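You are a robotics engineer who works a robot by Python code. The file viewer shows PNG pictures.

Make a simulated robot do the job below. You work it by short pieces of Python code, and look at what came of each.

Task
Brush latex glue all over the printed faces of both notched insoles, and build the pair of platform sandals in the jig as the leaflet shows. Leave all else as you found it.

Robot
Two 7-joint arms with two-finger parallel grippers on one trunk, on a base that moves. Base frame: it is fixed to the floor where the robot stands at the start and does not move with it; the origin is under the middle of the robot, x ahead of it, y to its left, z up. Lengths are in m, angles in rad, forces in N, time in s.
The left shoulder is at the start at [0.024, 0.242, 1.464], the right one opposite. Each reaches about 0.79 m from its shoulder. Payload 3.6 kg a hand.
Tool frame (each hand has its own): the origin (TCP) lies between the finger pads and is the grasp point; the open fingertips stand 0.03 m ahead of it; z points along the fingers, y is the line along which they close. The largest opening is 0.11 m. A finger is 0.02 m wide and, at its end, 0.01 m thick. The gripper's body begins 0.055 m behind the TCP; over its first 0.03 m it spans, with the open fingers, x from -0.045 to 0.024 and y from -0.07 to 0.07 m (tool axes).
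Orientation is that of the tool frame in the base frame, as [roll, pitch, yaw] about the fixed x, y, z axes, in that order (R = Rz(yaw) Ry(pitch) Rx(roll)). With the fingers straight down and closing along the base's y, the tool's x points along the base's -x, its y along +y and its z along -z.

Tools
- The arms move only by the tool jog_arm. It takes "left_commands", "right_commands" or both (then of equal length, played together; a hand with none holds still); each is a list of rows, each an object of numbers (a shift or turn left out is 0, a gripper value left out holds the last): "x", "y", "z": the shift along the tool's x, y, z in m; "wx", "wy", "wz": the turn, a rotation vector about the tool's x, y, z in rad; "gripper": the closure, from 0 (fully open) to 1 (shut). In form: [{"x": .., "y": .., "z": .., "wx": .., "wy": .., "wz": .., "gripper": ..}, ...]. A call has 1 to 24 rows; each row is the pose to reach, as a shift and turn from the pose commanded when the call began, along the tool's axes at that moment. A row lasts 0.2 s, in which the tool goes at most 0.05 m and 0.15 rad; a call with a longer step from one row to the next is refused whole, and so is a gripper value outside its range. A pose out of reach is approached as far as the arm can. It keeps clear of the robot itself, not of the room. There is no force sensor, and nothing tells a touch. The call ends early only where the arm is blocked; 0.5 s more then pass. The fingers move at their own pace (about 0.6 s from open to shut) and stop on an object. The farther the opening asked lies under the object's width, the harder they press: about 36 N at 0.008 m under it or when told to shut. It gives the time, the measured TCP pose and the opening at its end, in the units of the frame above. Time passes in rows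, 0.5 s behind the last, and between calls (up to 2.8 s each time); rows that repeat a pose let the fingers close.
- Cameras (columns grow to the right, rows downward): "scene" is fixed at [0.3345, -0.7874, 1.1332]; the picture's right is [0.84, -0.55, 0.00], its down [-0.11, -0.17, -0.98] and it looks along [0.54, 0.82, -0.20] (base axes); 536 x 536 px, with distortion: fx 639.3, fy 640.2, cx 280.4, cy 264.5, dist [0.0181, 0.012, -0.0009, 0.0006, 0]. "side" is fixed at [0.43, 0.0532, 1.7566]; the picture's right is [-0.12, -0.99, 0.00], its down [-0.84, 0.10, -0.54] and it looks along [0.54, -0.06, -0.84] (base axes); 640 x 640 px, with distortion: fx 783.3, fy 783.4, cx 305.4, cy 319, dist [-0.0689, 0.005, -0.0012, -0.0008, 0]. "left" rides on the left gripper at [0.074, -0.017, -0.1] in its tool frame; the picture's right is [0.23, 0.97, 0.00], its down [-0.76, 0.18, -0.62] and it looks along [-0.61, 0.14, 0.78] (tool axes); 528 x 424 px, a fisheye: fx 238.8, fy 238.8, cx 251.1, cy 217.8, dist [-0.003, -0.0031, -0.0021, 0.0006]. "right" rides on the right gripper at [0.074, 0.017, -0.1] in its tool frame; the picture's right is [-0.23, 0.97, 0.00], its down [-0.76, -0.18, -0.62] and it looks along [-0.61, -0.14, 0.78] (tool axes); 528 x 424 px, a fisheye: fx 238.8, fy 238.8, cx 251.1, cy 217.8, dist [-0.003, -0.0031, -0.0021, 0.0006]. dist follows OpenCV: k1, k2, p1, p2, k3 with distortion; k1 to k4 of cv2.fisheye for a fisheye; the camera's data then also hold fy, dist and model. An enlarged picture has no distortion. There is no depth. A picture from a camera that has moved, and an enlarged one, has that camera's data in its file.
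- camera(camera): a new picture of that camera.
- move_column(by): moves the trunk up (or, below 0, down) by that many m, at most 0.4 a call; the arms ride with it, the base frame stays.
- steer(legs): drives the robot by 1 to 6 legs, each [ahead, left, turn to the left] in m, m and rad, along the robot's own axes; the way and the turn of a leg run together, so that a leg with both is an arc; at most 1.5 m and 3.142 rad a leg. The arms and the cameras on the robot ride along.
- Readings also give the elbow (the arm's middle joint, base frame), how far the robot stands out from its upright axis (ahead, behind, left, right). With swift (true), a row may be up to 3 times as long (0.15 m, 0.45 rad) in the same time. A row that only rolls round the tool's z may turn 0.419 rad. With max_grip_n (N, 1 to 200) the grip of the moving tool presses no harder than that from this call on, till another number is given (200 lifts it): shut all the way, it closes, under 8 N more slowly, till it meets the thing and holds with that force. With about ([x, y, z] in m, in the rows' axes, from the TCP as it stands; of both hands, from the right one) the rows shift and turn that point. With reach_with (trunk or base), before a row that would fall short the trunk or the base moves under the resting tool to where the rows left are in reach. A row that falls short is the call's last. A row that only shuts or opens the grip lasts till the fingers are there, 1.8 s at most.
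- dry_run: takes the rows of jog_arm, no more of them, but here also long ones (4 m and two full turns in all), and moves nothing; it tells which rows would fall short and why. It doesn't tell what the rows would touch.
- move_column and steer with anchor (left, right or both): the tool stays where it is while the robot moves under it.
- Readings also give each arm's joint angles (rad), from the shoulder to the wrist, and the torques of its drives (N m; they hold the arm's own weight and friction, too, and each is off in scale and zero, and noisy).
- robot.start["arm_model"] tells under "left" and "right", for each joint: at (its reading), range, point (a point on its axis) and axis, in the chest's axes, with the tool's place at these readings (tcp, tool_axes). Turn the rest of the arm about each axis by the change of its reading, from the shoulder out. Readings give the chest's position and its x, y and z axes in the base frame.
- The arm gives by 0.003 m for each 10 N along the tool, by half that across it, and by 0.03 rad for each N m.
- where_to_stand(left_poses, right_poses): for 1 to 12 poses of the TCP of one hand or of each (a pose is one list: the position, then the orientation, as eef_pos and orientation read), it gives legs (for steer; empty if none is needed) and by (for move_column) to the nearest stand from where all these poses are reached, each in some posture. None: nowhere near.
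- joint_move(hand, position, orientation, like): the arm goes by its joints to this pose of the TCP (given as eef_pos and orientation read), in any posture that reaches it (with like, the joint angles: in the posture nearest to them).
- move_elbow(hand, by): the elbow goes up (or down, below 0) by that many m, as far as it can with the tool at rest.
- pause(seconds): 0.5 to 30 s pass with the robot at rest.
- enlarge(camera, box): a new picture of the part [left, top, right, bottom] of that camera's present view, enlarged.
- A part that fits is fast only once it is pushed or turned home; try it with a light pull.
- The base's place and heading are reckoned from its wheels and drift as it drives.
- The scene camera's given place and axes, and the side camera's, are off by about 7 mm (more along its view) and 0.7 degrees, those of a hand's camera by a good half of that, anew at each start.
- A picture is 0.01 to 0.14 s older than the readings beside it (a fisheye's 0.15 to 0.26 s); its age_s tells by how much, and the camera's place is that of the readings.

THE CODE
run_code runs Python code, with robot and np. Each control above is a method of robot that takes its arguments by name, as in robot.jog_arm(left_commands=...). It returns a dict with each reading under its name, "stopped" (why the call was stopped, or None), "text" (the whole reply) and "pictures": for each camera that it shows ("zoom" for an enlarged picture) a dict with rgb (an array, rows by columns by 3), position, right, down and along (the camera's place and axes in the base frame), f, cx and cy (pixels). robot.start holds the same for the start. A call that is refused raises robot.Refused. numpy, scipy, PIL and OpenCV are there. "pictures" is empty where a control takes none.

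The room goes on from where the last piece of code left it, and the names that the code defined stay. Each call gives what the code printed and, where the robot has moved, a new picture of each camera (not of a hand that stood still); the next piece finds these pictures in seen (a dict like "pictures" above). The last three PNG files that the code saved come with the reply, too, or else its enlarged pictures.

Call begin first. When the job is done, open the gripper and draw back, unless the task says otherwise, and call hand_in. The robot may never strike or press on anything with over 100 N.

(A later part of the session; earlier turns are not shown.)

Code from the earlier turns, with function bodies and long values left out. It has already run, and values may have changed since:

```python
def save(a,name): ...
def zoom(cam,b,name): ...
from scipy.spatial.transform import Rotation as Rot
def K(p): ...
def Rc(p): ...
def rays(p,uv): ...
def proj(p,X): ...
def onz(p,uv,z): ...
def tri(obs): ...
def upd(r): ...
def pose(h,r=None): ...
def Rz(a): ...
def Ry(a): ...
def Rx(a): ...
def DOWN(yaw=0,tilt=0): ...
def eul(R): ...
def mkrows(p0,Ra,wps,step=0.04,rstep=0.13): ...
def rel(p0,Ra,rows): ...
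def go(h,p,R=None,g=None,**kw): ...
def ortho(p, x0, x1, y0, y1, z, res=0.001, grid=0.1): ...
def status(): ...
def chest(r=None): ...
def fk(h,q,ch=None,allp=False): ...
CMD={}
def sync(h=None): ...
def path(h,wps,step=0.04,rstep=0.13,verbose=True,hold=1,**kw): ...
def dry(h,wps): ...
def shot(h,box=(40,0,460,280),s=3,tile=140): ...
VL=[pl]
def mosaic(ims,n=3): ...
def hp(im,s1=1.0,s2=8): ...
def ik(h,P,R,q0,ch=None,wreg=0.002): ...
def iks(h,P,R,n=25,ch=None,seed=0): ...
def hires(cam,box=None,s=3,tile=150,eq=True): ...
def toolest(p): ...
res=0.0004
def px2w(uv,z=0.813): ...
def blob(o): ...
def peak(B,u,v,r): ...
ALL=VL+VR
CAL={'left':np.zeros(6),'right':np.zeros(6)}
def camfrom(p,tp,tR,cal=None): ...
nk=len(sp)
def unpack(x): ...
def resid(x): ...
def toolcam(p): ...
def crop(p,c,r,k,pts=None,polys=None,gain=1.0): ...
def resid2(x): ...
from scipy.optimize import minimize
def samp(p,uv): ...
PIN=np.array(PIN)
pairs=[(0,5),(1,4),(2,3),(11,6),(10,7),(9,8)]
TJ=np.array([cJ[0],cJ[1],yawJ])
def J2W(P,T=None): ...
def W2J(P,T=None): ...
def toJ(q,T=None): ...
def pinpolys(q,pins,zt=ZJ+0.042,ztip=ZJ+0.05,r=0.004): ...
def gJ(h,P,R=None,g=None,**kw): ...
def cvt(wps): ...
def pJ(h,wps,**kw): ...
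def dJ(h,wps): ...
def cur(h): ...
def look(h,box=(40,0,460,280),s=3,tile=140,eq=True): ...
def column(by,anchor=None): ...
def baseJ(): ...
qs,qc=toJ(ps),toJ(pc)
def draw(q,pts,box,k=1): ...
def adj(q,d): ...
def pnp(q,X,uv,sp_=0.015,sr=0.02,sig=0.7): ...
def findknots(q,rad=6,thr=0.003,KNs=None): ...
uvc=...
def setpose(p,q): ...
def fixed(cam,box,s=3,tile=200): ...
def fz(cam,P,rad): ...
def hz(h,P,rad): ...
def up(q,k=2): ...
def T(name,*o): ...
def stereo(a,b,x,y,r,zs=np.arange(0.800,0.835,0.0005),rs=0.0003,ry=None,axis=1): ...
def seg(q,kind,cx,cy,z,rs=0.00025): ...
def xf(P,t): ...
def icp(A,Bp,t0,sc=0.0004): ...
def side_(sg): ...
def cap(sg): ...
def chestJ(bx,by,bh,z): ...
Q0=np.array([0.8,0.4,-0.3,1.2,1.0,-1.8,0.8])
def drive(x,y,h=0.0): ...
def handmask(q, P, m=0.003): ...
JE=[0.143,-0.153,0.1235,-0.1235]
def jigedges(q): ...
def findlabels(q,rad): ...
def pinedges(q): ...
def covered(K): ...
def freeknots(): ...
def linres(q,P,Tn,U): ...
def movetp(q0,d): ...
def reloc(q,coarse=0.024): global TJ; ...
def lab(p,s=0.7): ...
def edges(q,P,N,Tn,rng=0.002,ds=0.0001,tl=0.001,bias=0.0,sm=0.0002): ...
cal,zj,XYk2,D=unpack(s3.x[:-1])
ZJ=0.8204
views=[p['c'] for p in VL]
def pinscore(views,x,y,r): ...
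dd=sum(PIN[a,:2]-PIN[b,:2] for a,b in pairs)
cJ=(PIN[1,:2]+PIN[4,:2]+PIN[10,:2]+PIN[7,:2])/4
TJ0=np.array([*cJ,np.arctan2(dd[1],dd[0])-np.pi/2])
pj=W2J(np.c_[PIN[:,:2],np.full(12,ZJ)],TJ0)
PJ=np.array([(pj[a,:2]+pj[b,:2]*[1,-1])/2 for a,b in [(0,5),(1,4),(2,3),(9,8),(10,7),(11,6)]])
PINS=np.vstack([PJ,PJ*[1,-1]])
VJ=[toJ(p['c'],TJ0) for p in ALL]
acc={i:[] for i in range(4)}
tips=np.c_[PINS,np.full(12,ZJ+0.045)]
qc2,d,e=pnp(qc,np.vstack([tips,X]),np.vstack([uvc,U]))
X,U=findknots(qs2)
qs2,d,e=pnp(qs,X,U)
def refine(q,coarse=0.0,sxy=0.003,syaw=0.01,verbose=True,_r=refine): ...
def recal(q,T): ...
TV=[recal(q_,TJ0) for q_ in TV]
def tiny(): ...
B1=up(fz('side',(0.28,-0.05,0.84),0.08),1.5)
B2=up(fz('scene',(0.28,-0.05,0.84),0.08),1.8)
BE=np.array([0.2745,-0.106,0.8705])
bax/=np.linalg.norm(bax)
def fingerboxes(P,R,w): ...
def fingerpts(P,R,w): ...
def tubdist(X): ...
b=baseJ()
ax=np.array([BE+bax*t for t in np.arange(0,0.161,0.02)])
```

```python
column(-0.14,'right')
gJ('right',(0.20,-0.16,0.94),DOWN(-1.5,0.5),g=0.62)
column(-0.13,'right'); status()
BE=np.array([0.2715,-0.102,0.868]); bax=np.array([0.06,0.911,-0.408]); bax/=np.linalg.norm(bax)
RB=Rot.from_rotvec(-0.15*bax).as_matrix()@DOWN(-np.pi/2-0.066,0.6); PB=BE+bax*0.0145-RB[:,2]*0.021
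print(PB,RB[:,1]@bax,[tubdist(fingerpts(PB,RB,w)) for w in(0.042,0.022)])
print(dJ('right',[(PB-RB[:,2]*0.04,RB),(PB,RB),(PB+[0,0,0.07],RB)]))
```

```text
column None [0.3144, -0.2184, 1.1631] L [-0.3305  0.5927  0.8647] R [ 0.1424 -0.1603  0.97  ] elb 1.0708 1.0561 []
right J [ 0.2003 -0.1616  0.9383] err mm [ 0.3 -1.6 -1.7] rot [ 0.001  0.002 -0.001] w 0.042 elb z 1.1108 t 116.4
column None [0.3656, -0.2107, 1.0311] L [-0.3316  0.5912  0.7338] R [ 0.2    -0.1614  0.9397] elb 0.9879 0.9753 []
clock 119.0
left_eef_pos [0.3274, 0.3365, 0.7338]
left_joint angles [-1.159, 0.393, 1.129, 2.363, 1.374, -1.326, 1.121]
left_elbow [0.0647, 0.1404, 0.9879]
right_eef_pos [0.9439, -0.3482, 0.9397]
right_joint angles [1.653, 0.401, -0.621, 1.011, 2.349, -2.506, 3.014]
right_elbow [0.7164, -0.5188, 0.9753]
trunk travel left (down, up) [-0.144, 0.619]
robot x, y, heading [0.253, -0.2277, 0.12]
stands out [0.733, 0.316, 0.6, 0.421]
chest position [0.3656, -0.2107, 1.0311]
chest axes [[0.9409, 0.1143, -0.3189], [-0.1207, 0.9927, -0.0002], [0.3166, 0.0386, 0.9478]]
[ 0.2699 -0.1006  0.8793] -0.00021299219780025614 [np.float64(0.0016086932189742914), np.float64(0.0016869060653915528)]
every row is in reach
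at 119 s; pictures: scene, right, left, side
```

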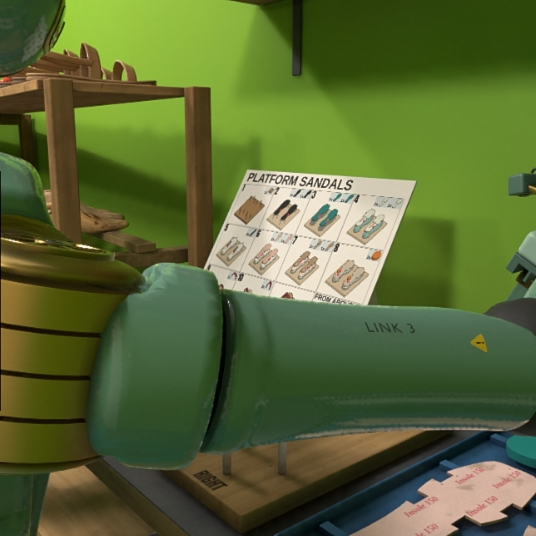

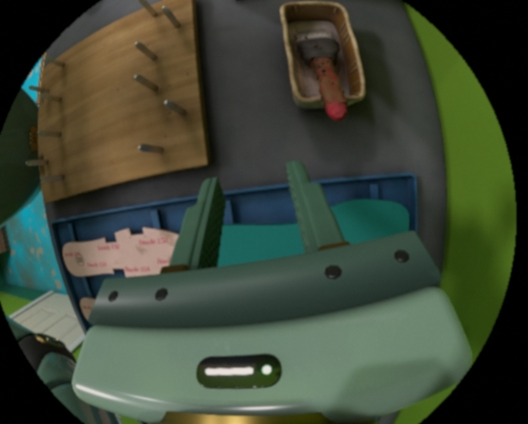

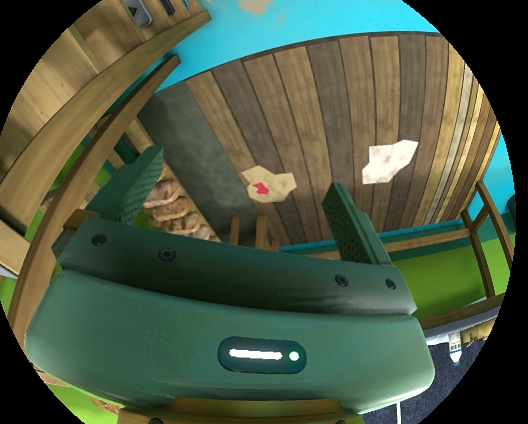

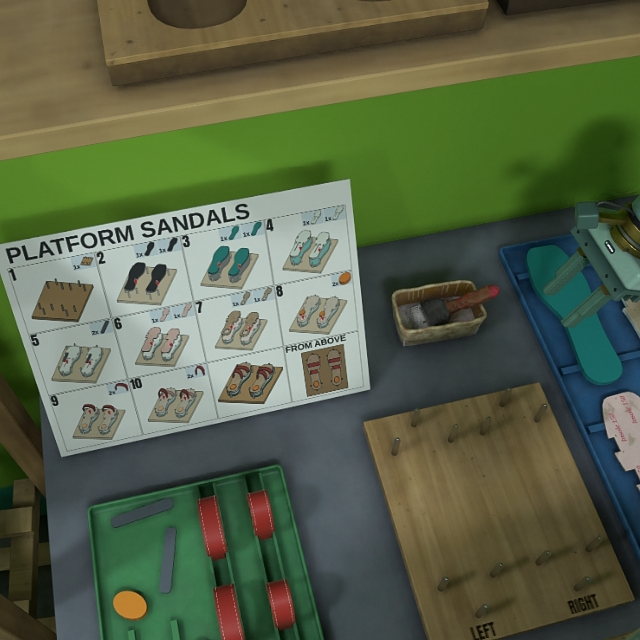

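```python
r=upd(robot.move_elbow(hand='right',by=0.06)); print(r['right_elbow'],r['right_joint angles'])
gJ('right',PB-RB[:,2]*0.04,RB,hold=3); status()
q=look('right',(160,0,400,240),s=4,tile=120)
ax=np.array([BE+bax*t for t in np.arange(0,0.161,0.02)])
im=crop(q,(1130,480),480,1,pts=proj(q,ax),polys=[proj(q,f) for f in fingerboxes(PB,RB,0.042)],gain=1.3); save(im,'z0.png')
z=up(fz('side',(0.27,-0.08,0.86),0.08),1.4); save(crop(z,(448,448),448,1,polys=[proj(z,f) for f in fingerboxes(*q['tp'],0.042)]),'z1.png')
```

```text
[0.7063, -0.5595, 1.0344] [1.909, 0.564, -1.279, 1.016, 2.545, -2.0, 2.677]
right J [ 0.2661 -0.1235  0.9108] err mm [ 0.8 -0.5 -1.3] rot [-0.007  0.001 -0.003] w 0.042 elb z 1.0186 t 121.5
clock 121.5
left_eef_pos [0.3278, 0.3365, 0.7334]
left_joint angles [-1.161, 0.393, 1.133, 2.363, 1.377, -1.325, 1.121]
left_elbow [0.066, 0.141, 0.9899]
right_eef_pos [1.0051, -0.3028, 0.9108]
right_joint angles [1.847, 0.368, -1.189, 0.703, 2.328, -1.761, 2.402]
right_elbow [0.725, -0.5003, 1.0186]
trunk travel left (down, up) [-0.144, 0.619]
robot x, y, heading [0.253, -0.2277, 0.12]
stands out [0.789, 0.316, 0.6, 0.399]
chest position [0.3676, -0.212, 1.0297]
chest axes [[0.9402, 0.1143, -0.3209], [-0.1207, 0.9927, -0.0001], [0.3185, 0.0389, 0.9471]]
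at 122 s; pictures: scene, right, side, z0.png, z1.png
```

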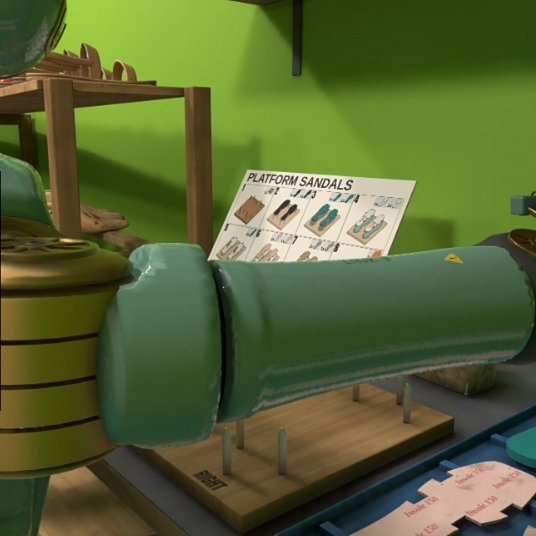

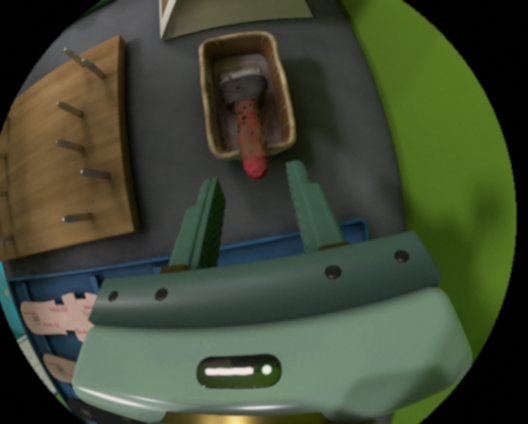

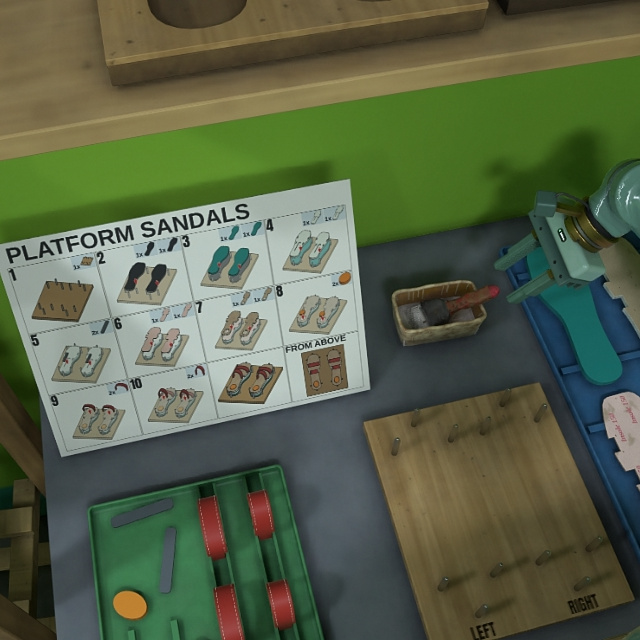

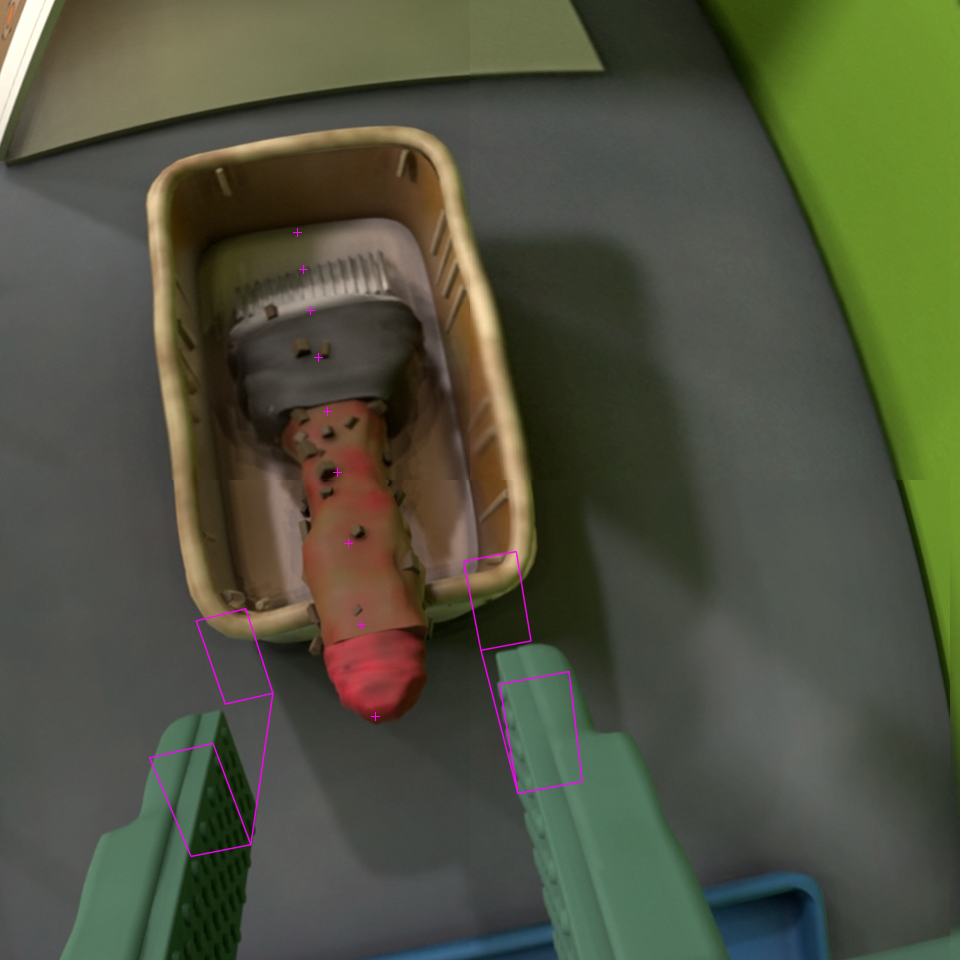

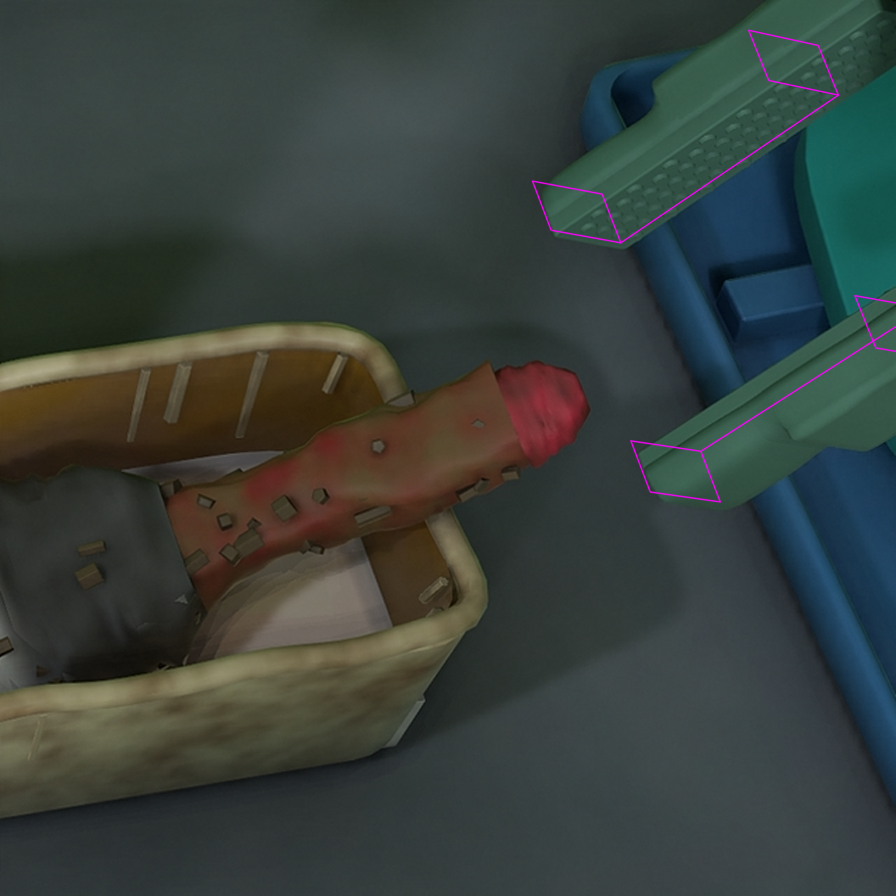

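```python
PB=PB+[0.001,0,0]
gJ('right',PB,RB,step=0.01,hold=2)
def grip(h,g,n=3,**kw):
    rows=[dict(gripper=float(g))]*n
    r=upd(robot.jog_arm(**{h+'_commands':rows},**kw)); print('grip',h,r[h+'_gripper_width'],r['stopped'],'err',np.round((pose(h)[0]-CMD[h][0])@Rz(TJ[2])*1000,1)); return r
def gw(w): return float(np.clip(1-w/0.11,0,1))
pJ('right',[(PB,RB,gw(0.034)),(PB,RB,gw(0.028))],hold=1)
grip('right',1.0,n=4)
q=look('right',(160,0,400,240),s=4,tile=120); QG=q
save(crop(q,(1050,480),480,1,pts=proj(q,ax),gain=1.3),'z0.png')
z=up(fz('side',(0.27,-0.05,0.86),0.09),1.4); save(z['rgb'],'z1.png')
```

```text
right J [ 0.2722 -0.1012  0.8772] err mm [ 1.2 -0.6 -2.1] rot [-0.003  0.003 -0.002] w 0.042 elb z 1.0044 t 123.0
right J [ 0.2716 -0.1023  0.8776] err mm [ 0.7 -1.8 -1.7] rot [-0.001  0.004  0.   ] w 0.0279 elb z 1.006 t 124.2
grip right 0.0199 None err [ 1.  -0.2 -0.8]
at 125 s; pictures: scene, right, side, z0.png, z1.png
```

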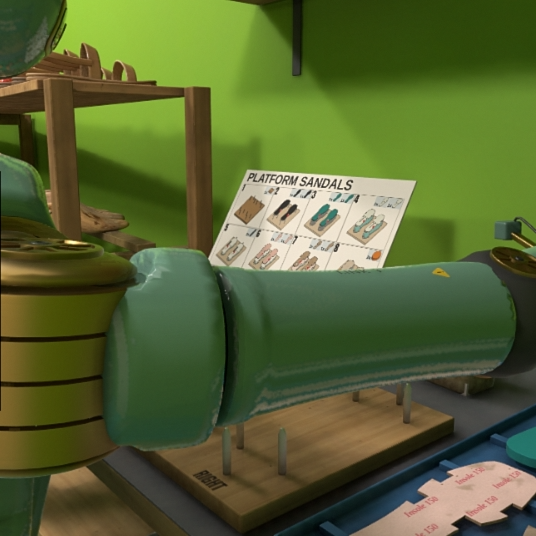

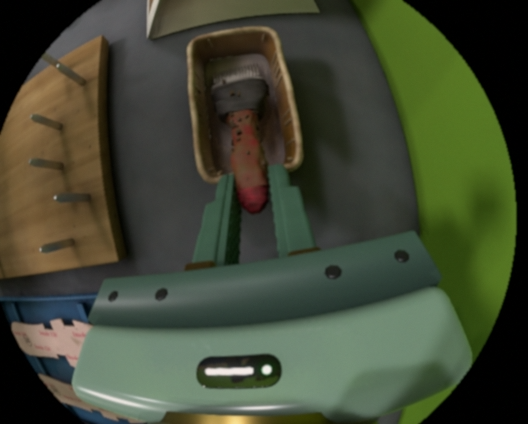

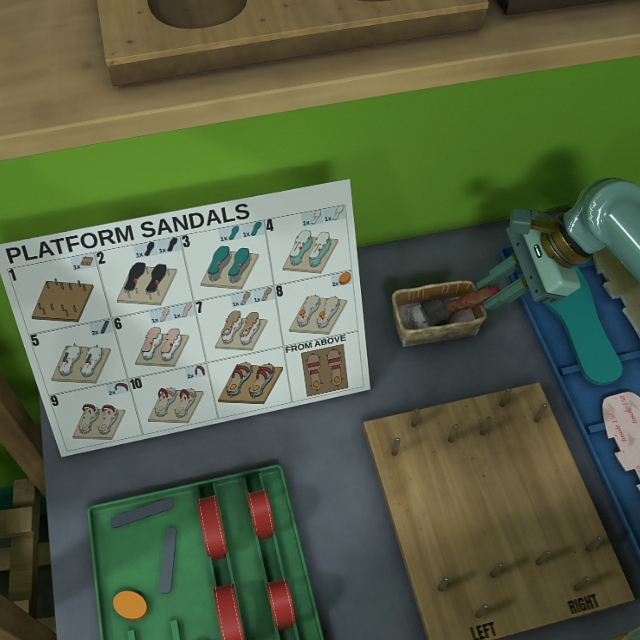

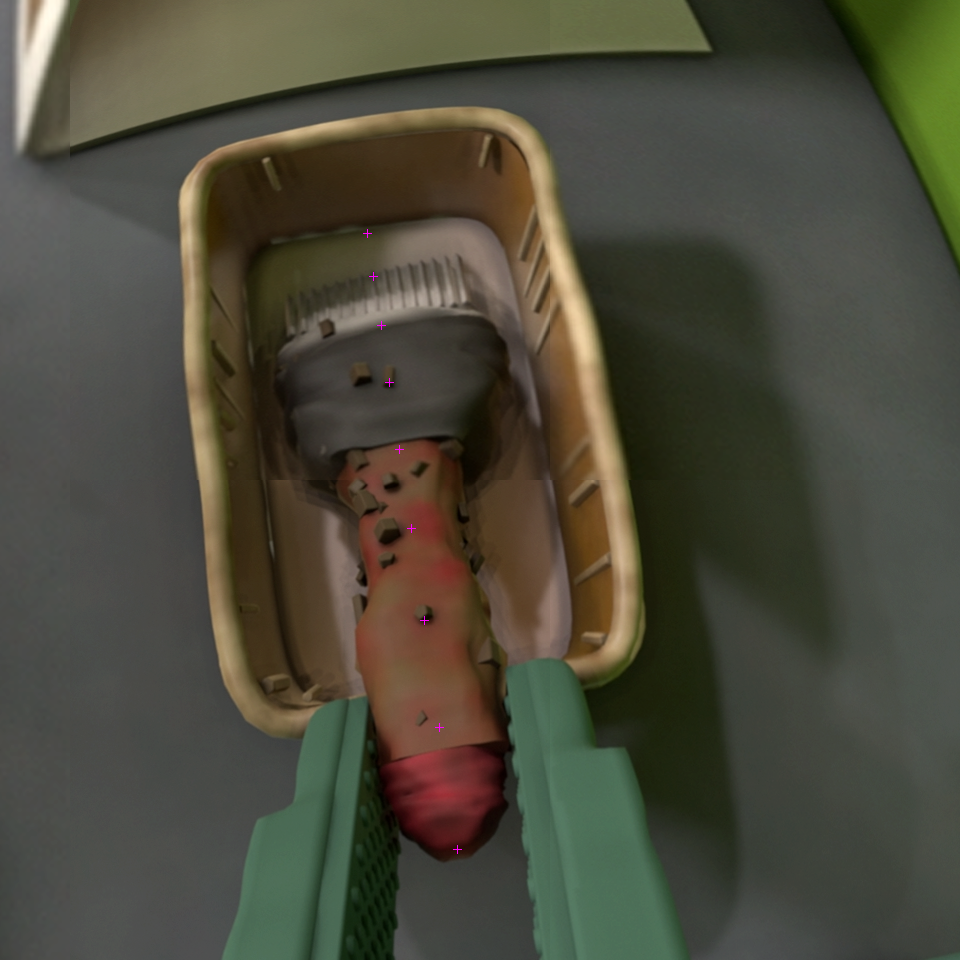

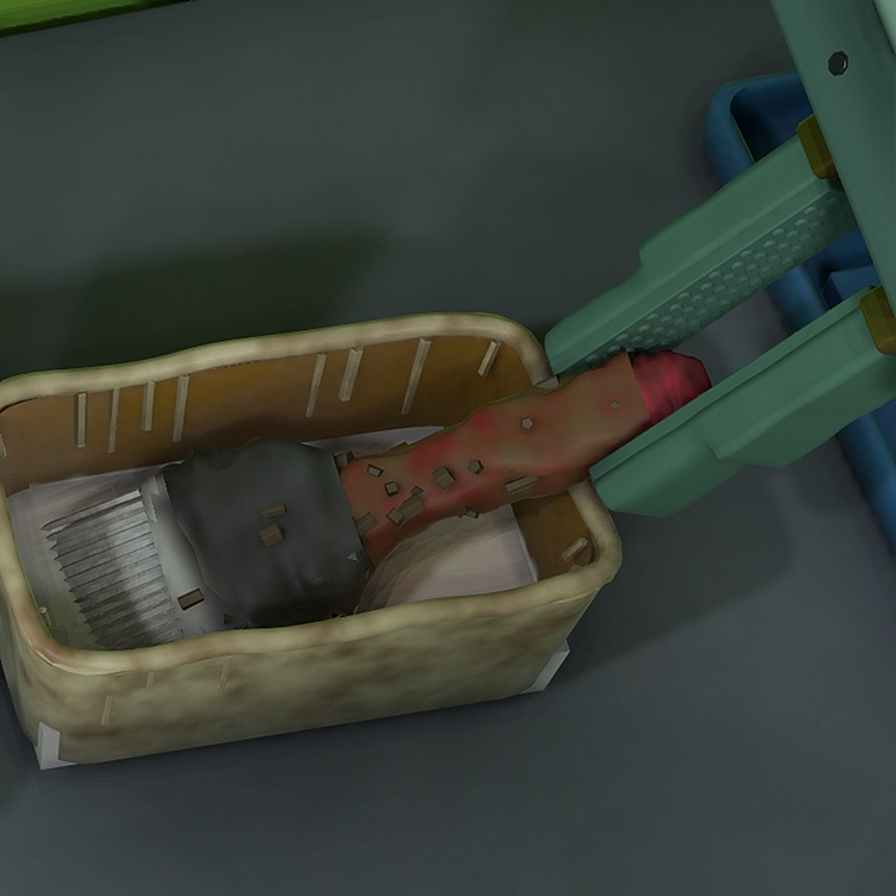

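```python
gJ('right',PB+[0,-0.003,0.02],RB,step=0.005)
gJ('right',PB+[0,-0.005,0.055],RB,step=0.01,hold=5)
q=look('right',(160,0,400,240),s=4,tile=120); QB=q
a=crop(QG,(1050,480),480,0.8,gain=1.3); b=crop(q,(1050,480),480,0.8,gain=1.3)
save(np.hstack([a,b]),'z0.png')
Z1=up(fz('side',(0.275,-0.04,0.89),0.09),1.5); save(Z1['rgb'],'z1.png')
```

```text
right J [ 0.2701 -0.1041  0.8971] err mm [-0.8 -0.5 -2.2] rot [-0.006  0.003 -0.002] w 0.0199 elb z 1.0126 t 127.0
right J [ 0.2717 -0.1053  0.9315] err mm [ 0.7  0.3 -2.8] rot [-0.006  0.003 -0.002] w 0.0198 elb z 1.0356 t 128.9
at 129 s; pictures: scene, right, side, z0.png, z1.png
```

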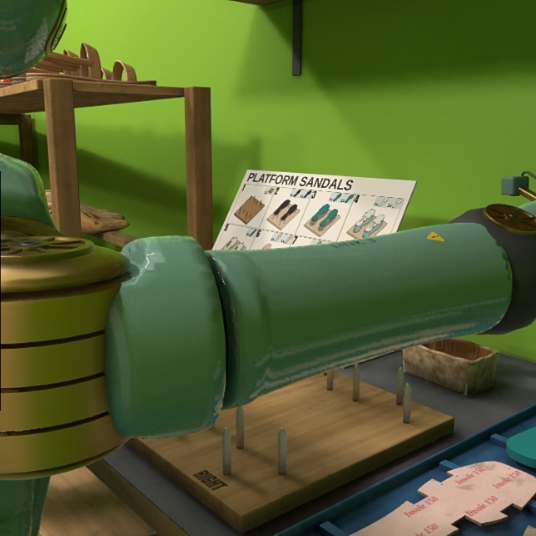

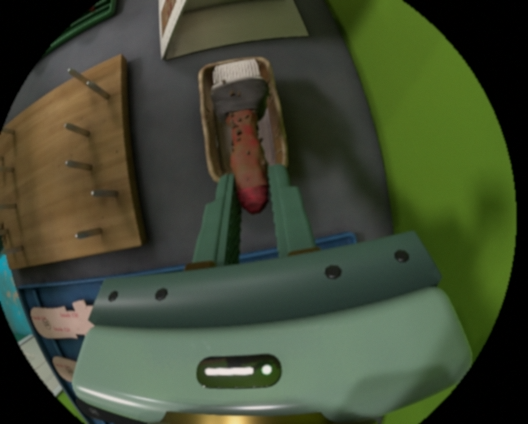

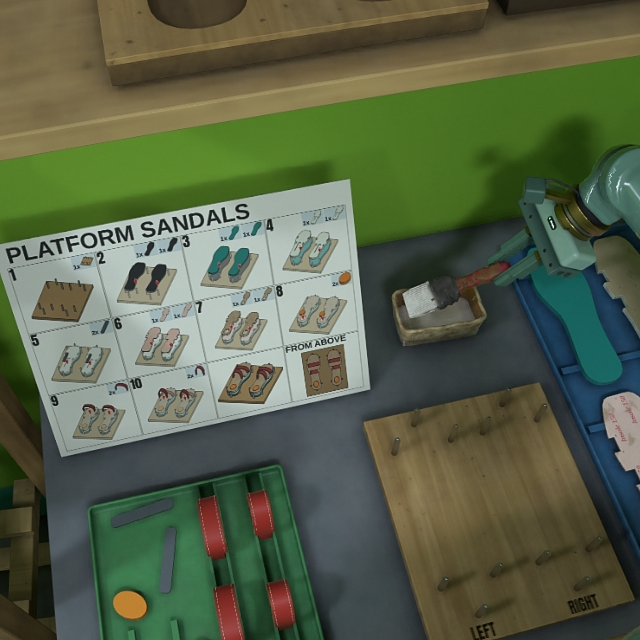

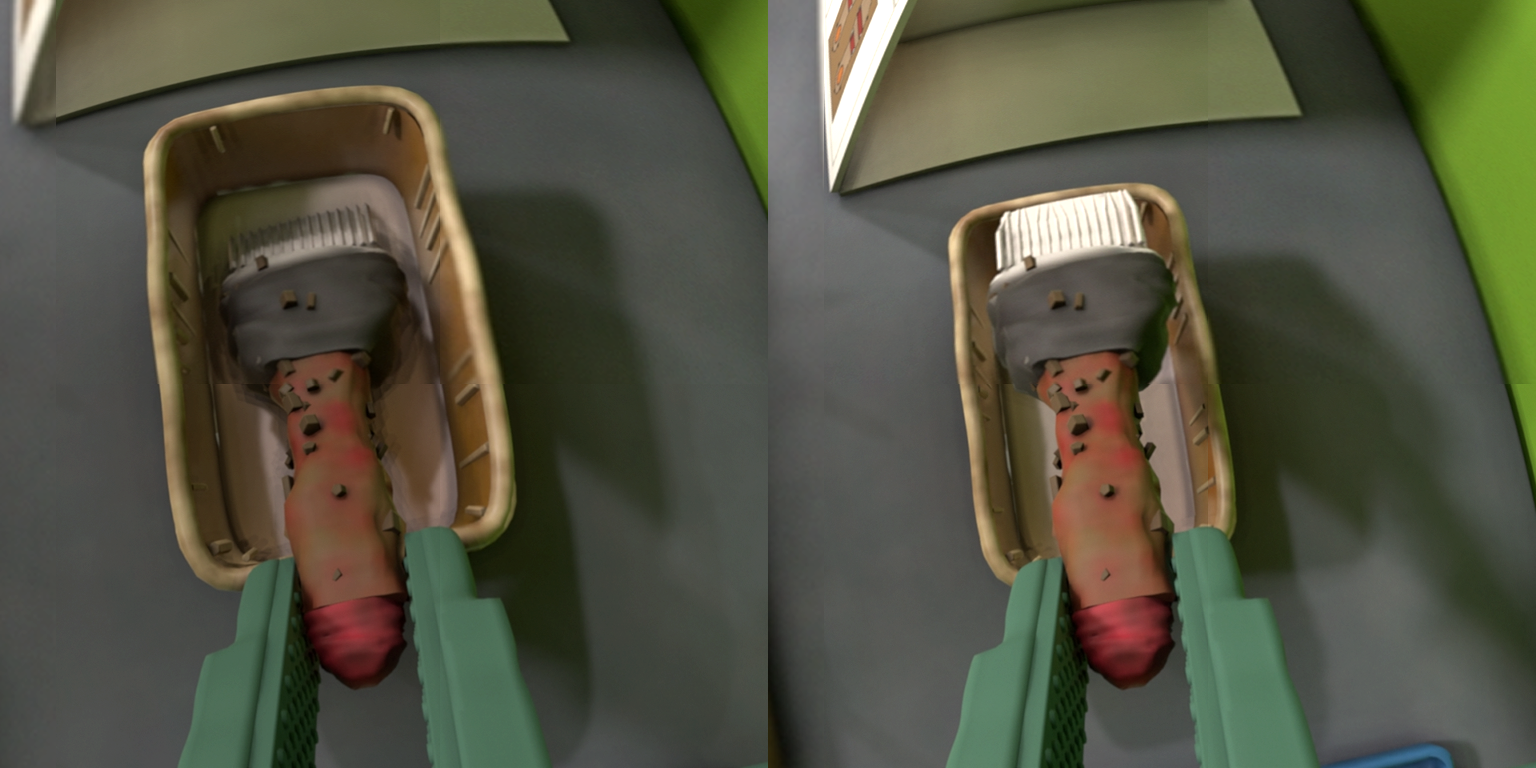

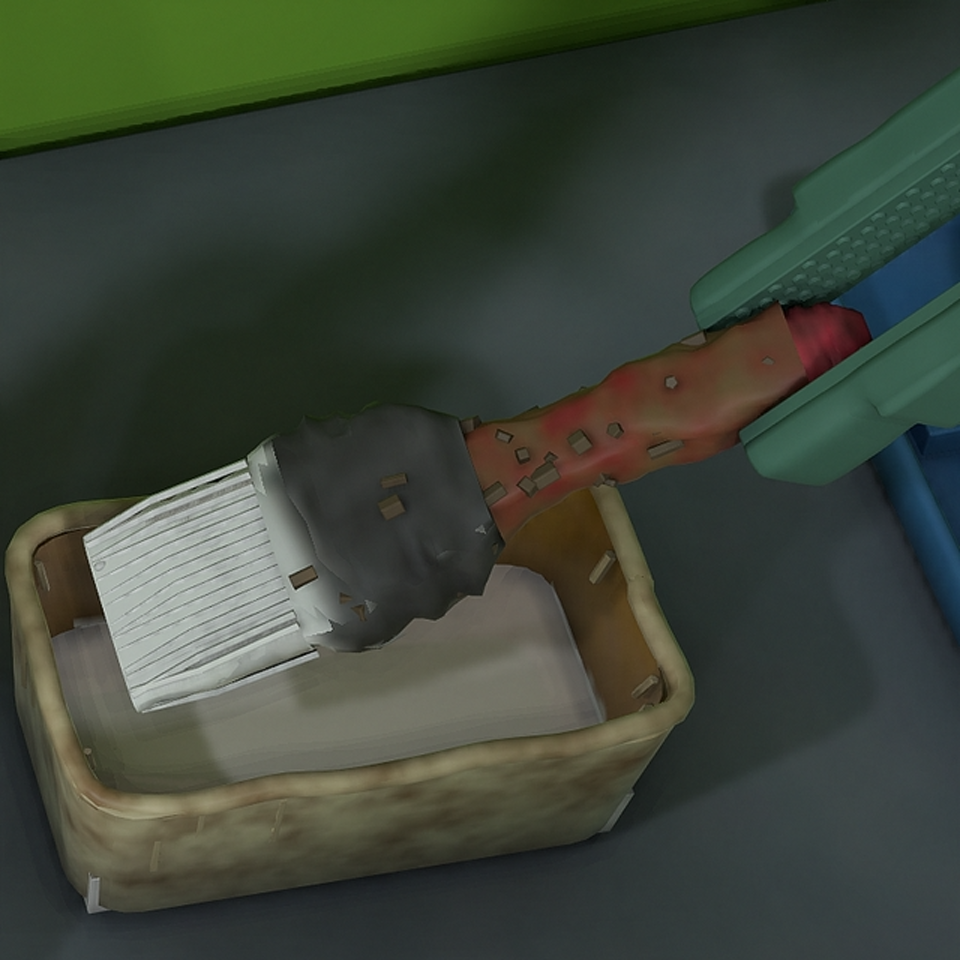

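```python
def cp(u,v): return (570+(u-768)/0.8,v/0.8)
tp,tR=QB['tp']
BP={}
for n,a,b in [('far',(84,538),cp(1128,190)),('near',(134,700),cp(1002,213)),('blob',(671,382),cp(1107,491)),('head',(391,507),cp(1057,299)),('fer',(302,577),cp(1030,263)),('rootfar',(246,462),cp(1146,246))]:
    X=T(n,(Z1,a),(QB,b)); BP[n]=(X-tp)@tR; print('   tool',BP[n])
print(BP['far']-BP['near'])
gJ('right',PB+[-0.02,-0.005,0.075],RB,step=0.02)
gJ('right',(0.19,-0.12,0.96),RB,step=0.02)
column(0.11,'right'); status(); tiny()
```

```text
far [0.2988 0.0277 0.8638] [0.0012, 0.0012]
   tool [0.0715 0.017  0.1335]
near [0.2625 0.029  0.8615] [0.0011, 0.0011]
   tool [ 0.0738 -0.0193  0.1319]
blob [ 0.2739 -0.0715  0.9149] [0.0008, 0.0008]
   tool [ 0.019  -0.0004  0.0334]
head [ 0.2722 -0.0201  0.8947] [0.0009, 0.0009]
   tool [ 0.0508 -0.005   0.0784]
fer [ 0.2678 -0.0029  0.8839] [0.0009, 0.0009]
   tool [ 0.0594 -0.0109  0.0964]
rootfar [ 0.2972 -0.0021  0.8809] [0.0009, 0.0009]
   tool [0.0563 0.0178 0.1026]
[-0.0024  0.0363  0.0015]
right J [ 0.2503 -0.1052  0.9533] err mm [-0.6  0.3 -1. ] rot [-0.006  0.003 -0.002] w 0.0198 elb z 1.0397 t 129.8
right J [ 0.1896 -0.1197  0.9584] err mm [-0.4  0.3 -1.6] rot [-0.006  0.003 -0.003] w 0.0198 elb z 1.0294 t 131.0
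column None [0.3213, -0.2174, 1.1404] L [-0.3306  0.5921  0.8443] R [ 0.1904 -0.1192  0.9573] elb 1.0679 1.0913 []
clock 133.4
left_eef_pos [0.3283, 0.3376, 0.8443]
left_joint angles [-1.161, 0.517, 1.1, 2.356, 1.379, -1.492, 1.288]
left_elbow [0.0404, 0.172, 1.0679]
right_eef_pos [0.9294, -0.3074, 0.9573]
right_joint angles [1.578, 0.515, -1.257, 1.014, 2.253, -1.55, 2.41]
right_elbow [0.6662, -0.5513, 1.0913]
trunk travel left (down, up) [-0.254, 0.509]
robot x, y, heading [0.253, -0.2277, 0.12]
stands out [0.714, 0.316, 0.6, 0.444]
chest position [0.3213, -0.2174, 1.1404]
chest axes [[0.9741, 0.1184, -0.1925], [-0.1207, 0.9927, -0.0001], [0.1911, 0.0233, 0.9813]]
at 133 s; pictures: scene, right, left, side, z0.png
```

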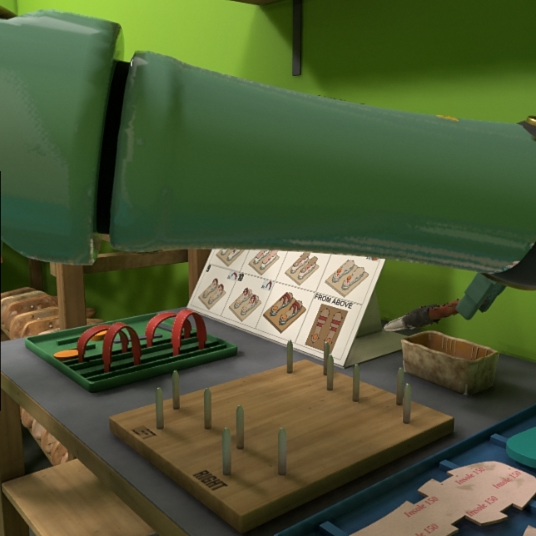

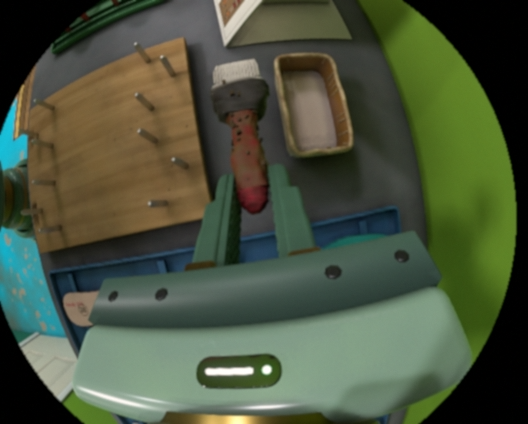

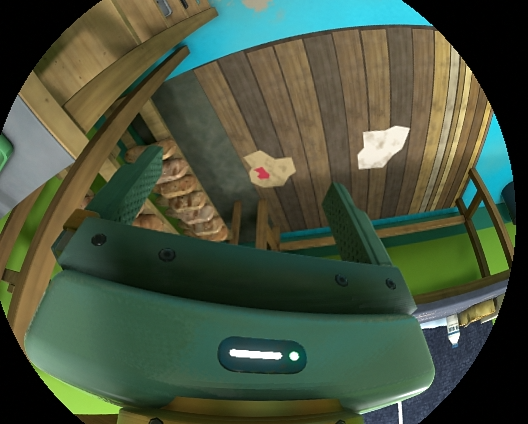

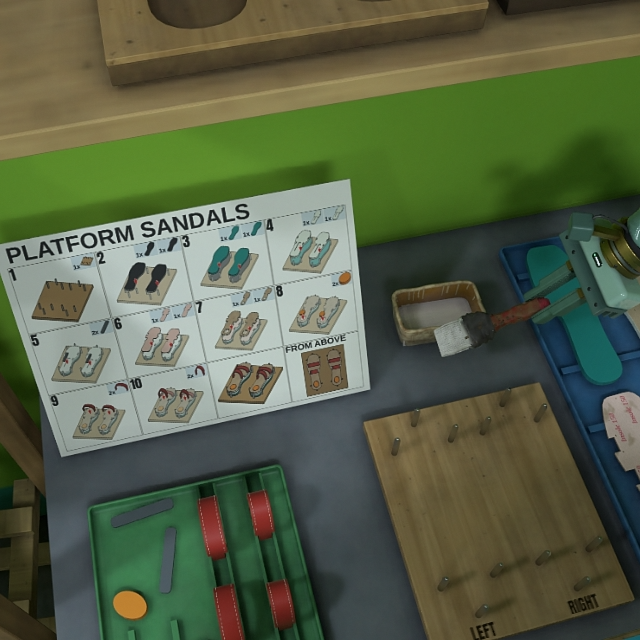

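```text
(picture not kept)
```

```python
TIP=np.array([0.0715,-0.001,0.1335])
def bframe(ez,ey):
    ez=np.array(ez,float); ez/=np.linalg.norm(ez); ey=np.array(ey,float); ey-=ez*(ey@ez); ey/=np.linalg.norm(ey); return np.c_[np.cross(ey,ez),ey,ez]
BF=bframe([0.536,-0.005,0.844],[-0.085,0.995,0.055])
def bR(al,yaw=0): return Rz(yaw)@bframe([-np.cos(al),0,-np.sin(al)],[0,1,0])@BF.T
def bp(tip,R,*a): return (np.array(tip)-R@TIP,R,*a)
def tipnow(): p,R=cur('right'); return p+R@TIP
AL=1.0
print(tipnow())
w=[bp((0.19,-0.06,0.885),bR(0.7,-1.45)),bp((0.15,-0.13,0.885),bR(0.95,-1.0)),bp((0.10,-0.19,0.875),bR(AL,-0.5)),bp((0.07,-0.222,0.845),bR(AL))]
print(dJ('right',w))
print(dJ('right',w+[bp((0.11,-0.222,0.815),bR(AL)),bp((-0.14,-0.222,0.815),bR(AL)),bp((-0.14,-0.335,0.815),bR(AL)),bp((0.11,-0.335,0.815),bR(AL))]))
```

```text
[0.1992 0.0141 0.8901]
every row is in reach
every row is in reach
at 133 s; pictures: scene, side
```

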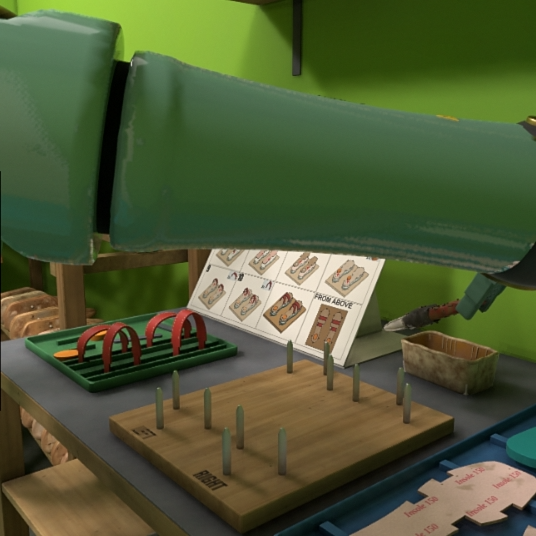

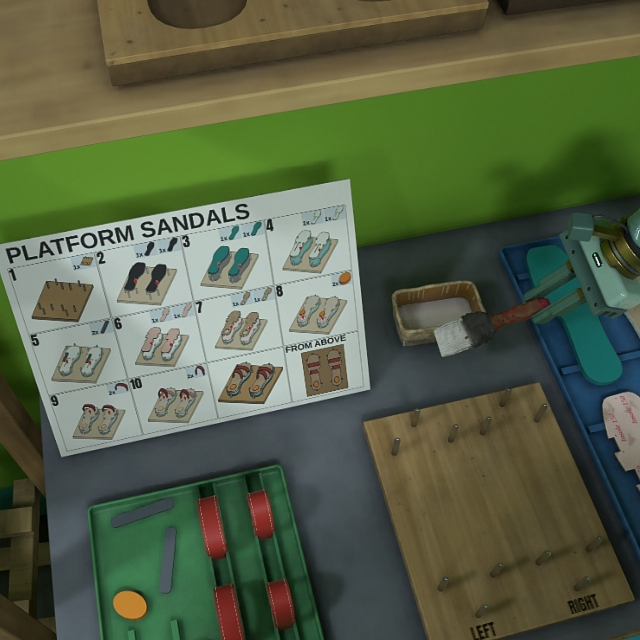

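```python
AL=1.1
w=[bp((0.19,-0.06,0.885),bR(0.7,-1.45)),bp((0.15,-0.13,0.885),bR(0.95,-1.0)),bp((0.10,-0.19,0.875),bR(AL,-0.5)),bp((0.06,-0.222,0.85),bR(AL))]
pJ('right',w)
column(0.07,'right')
pJ('right',[bp((0.05,-0.222,0.823),bR(AL))],step=0.01,hold=3)
Z1=up(fz('side',(0.06,-0.21,0.83),0.05),1.5); Z2=up(fz('scene',(0.05,-0.222,0.83),0.04),1.8); Z3=up(hz('right',(0.05,-0.222,0.823),0.04),1.8)
def tipline(q,tp=None):
    p,R=tp or cur('right'); return proj(q,[p+R@(TIP+BF[:,1]*s) for s in(-0.018,0.018)])
for i,z in enumerate((Z1,Z2,Z3)): save(crop(z,(480,480),480,1,pts=tipline(z,Z3['tp'])),f'z{i}.png')
```

```text
right J [ 0.1201 -0.2232  0.9893] err mm [ 1.6 -0.3 -0.4] rot [-0.005 -0.001 -0.005] w 0.0198 elb z 1.1111 t 137.0
column None [0.2974, -0.2208, 1.2101] L [-0.3314  0.5916  0.9144] R [ 0.1188 -0.2231  0.9881] elb 1.1264 1.1469 []
right J [ 0.1096 -0.2233  0.9623] err mm [ 1.1 -0.4 -0.4] rot [-0.003 -0.001 -0.006] w 0.0198 elb z 1.1341 t 140.0
at 140 s; pictures: scene, right, left, side, z0.png, z1.png, z2.png
```

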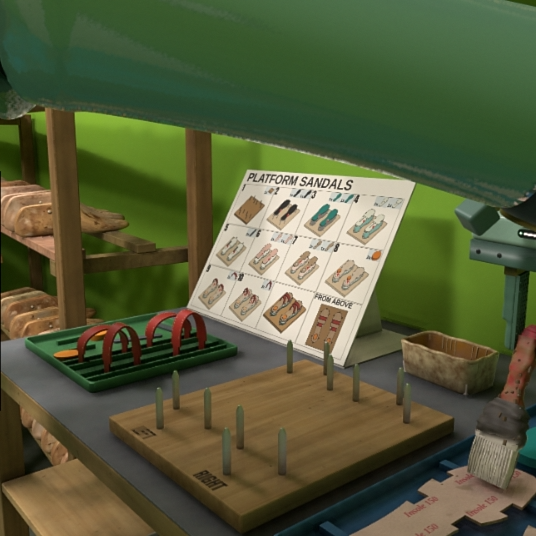

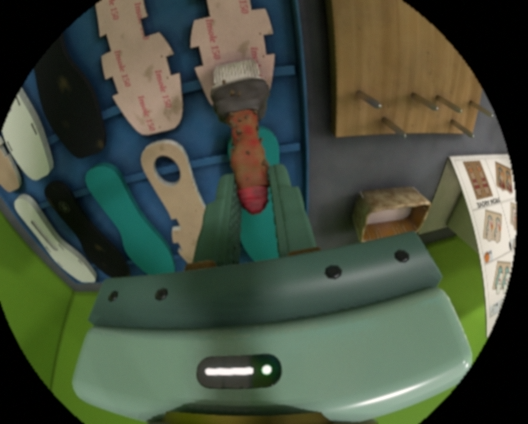

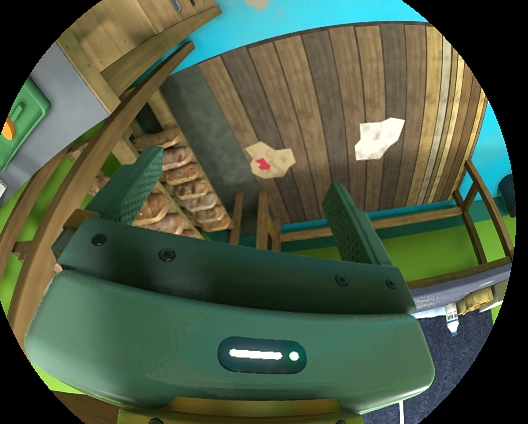

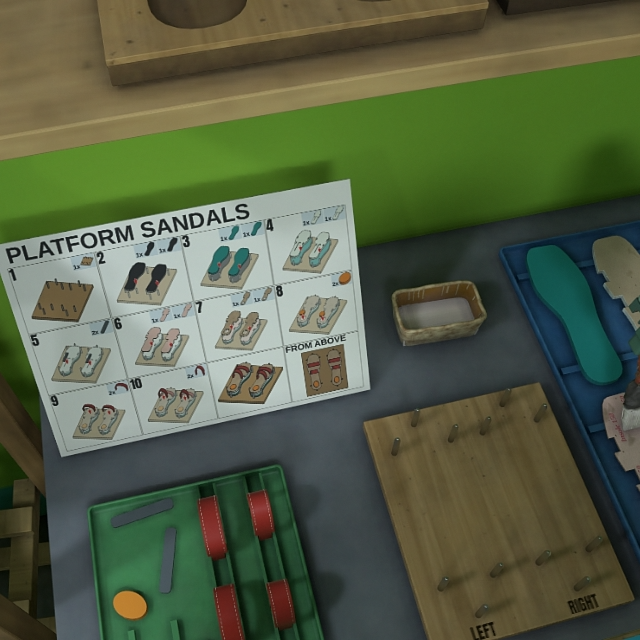

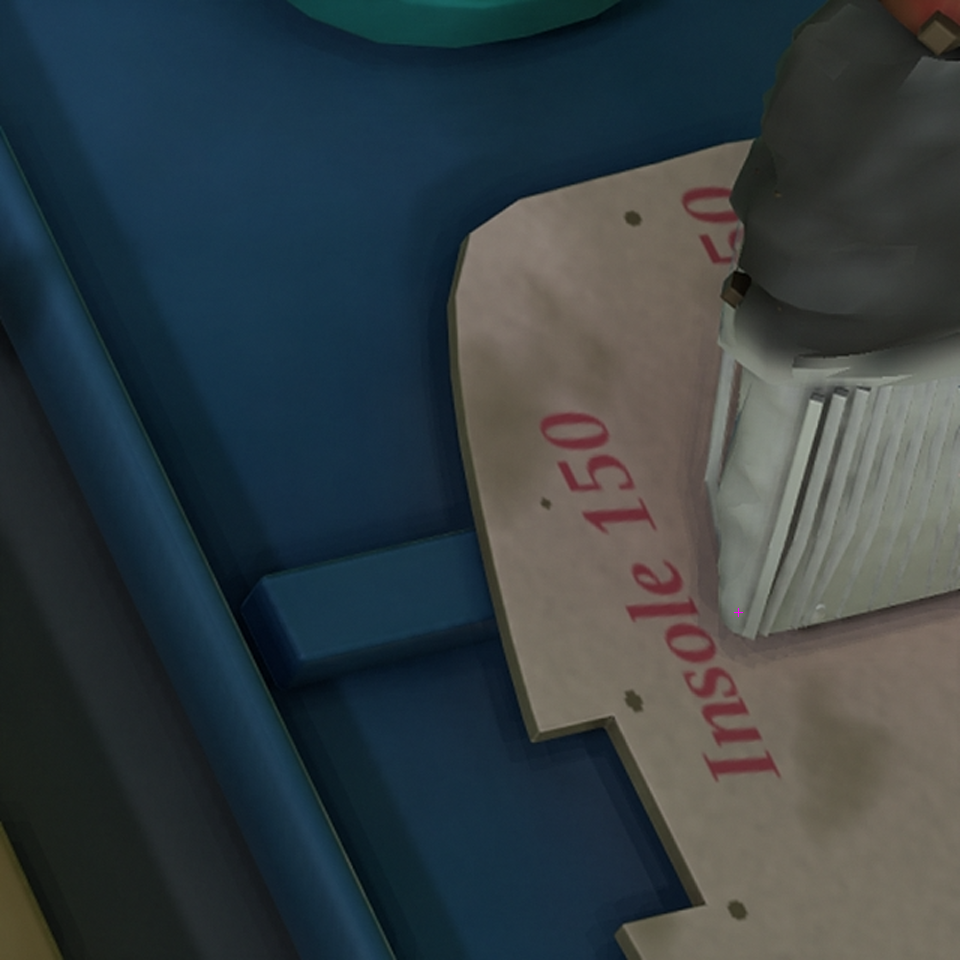

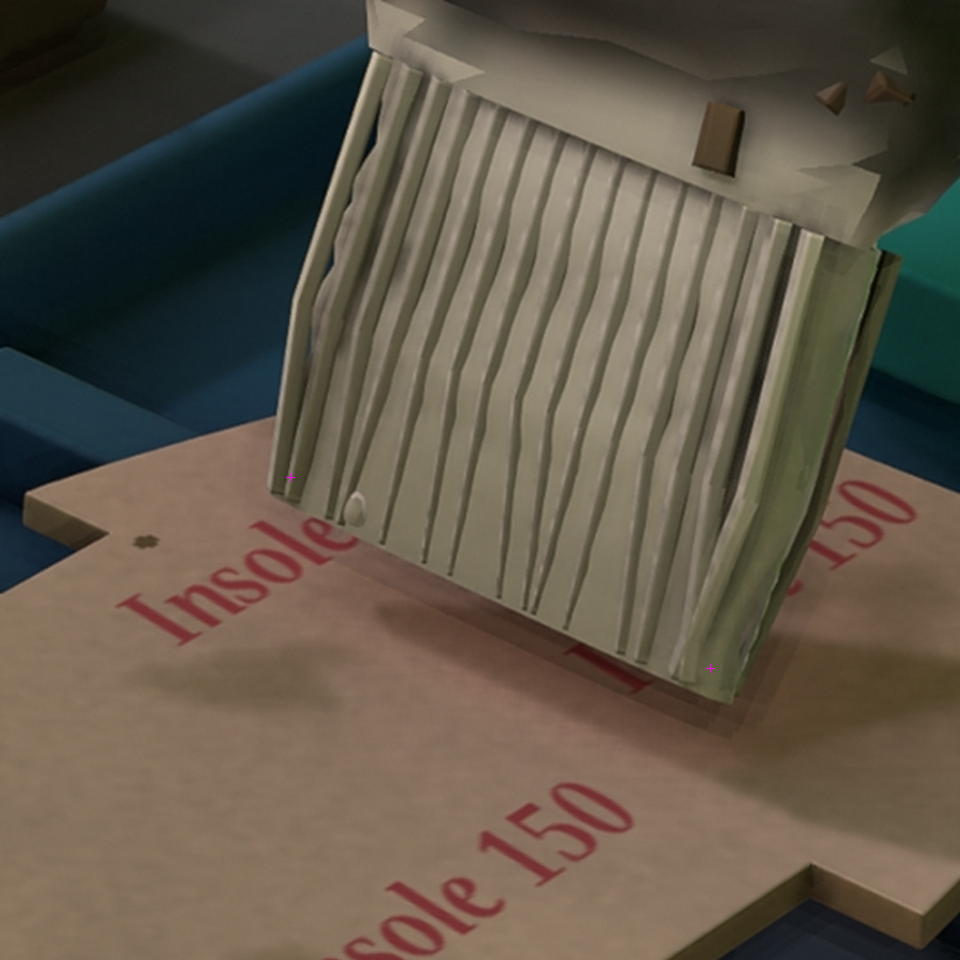

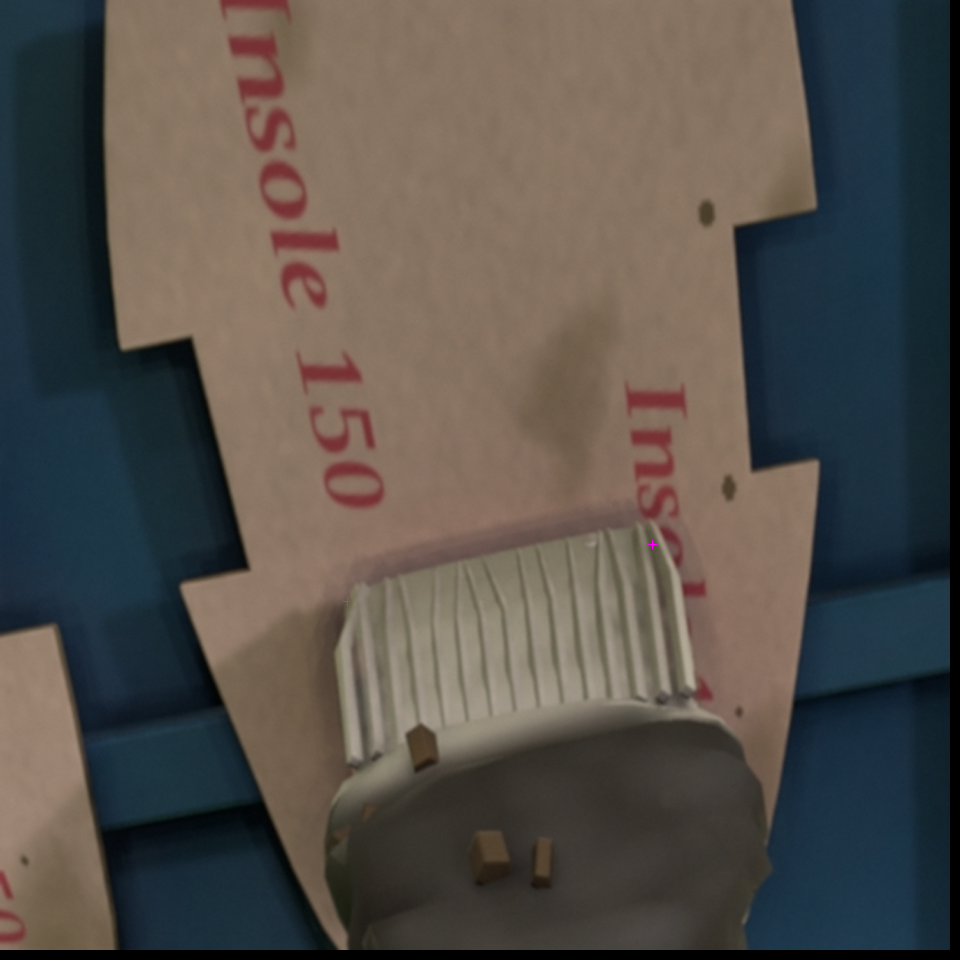

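```python
a=T('L tip',(Z1,(748,638)),(Z2,(275,492)),(Z3,(652,523))); b=T('R tip',(Z2,(688,682)),(Z3,(356,588)))
a_=T('L tip2',(Z2,(275,492)),(Z3,(652,523)))
c=T('L root',(Z2,(381,55)),(Z3,(688,692))); d=T('R root',(Z2,(813,234)),(Z3,(353,763)))
print(a_-b,c-d,(a_+b)/2,tipnow())
for uv in [(733,703)]:
    v=rays(Z2,[uv])[0]; t=(b[1]-0.001-Z2['position'][1])/v[1]; print('low corner',Z2['position']+t*v)
tiny()
```

```text
L tip [ 0.0487 -0.2044  0.8224] [0.0005, 0.0002, 0.0004]
R tip [ 0.0497 -0.2392  0.8218] [0.0, 0.0]
L tip2 [ 0.0491 -0.2042  0.8223] [0.0001, 0.0001]
L root [ 0.06   -0.2044  0.8551] [0.0002, 0.0002]
R root [ 0.0607 -0.2405  0.8544] [0.0003, 0.0003]
[-0.0007  0.035   0.0005] [-0.0007  0.0362  0.0007] [ 0.0494 -0.2217  0.822 ] [ 0.05  -0.222  0.823]
low corner [ 0.0547 -0.2402  0.8187]
at 140 s; pictures: z0.png
```

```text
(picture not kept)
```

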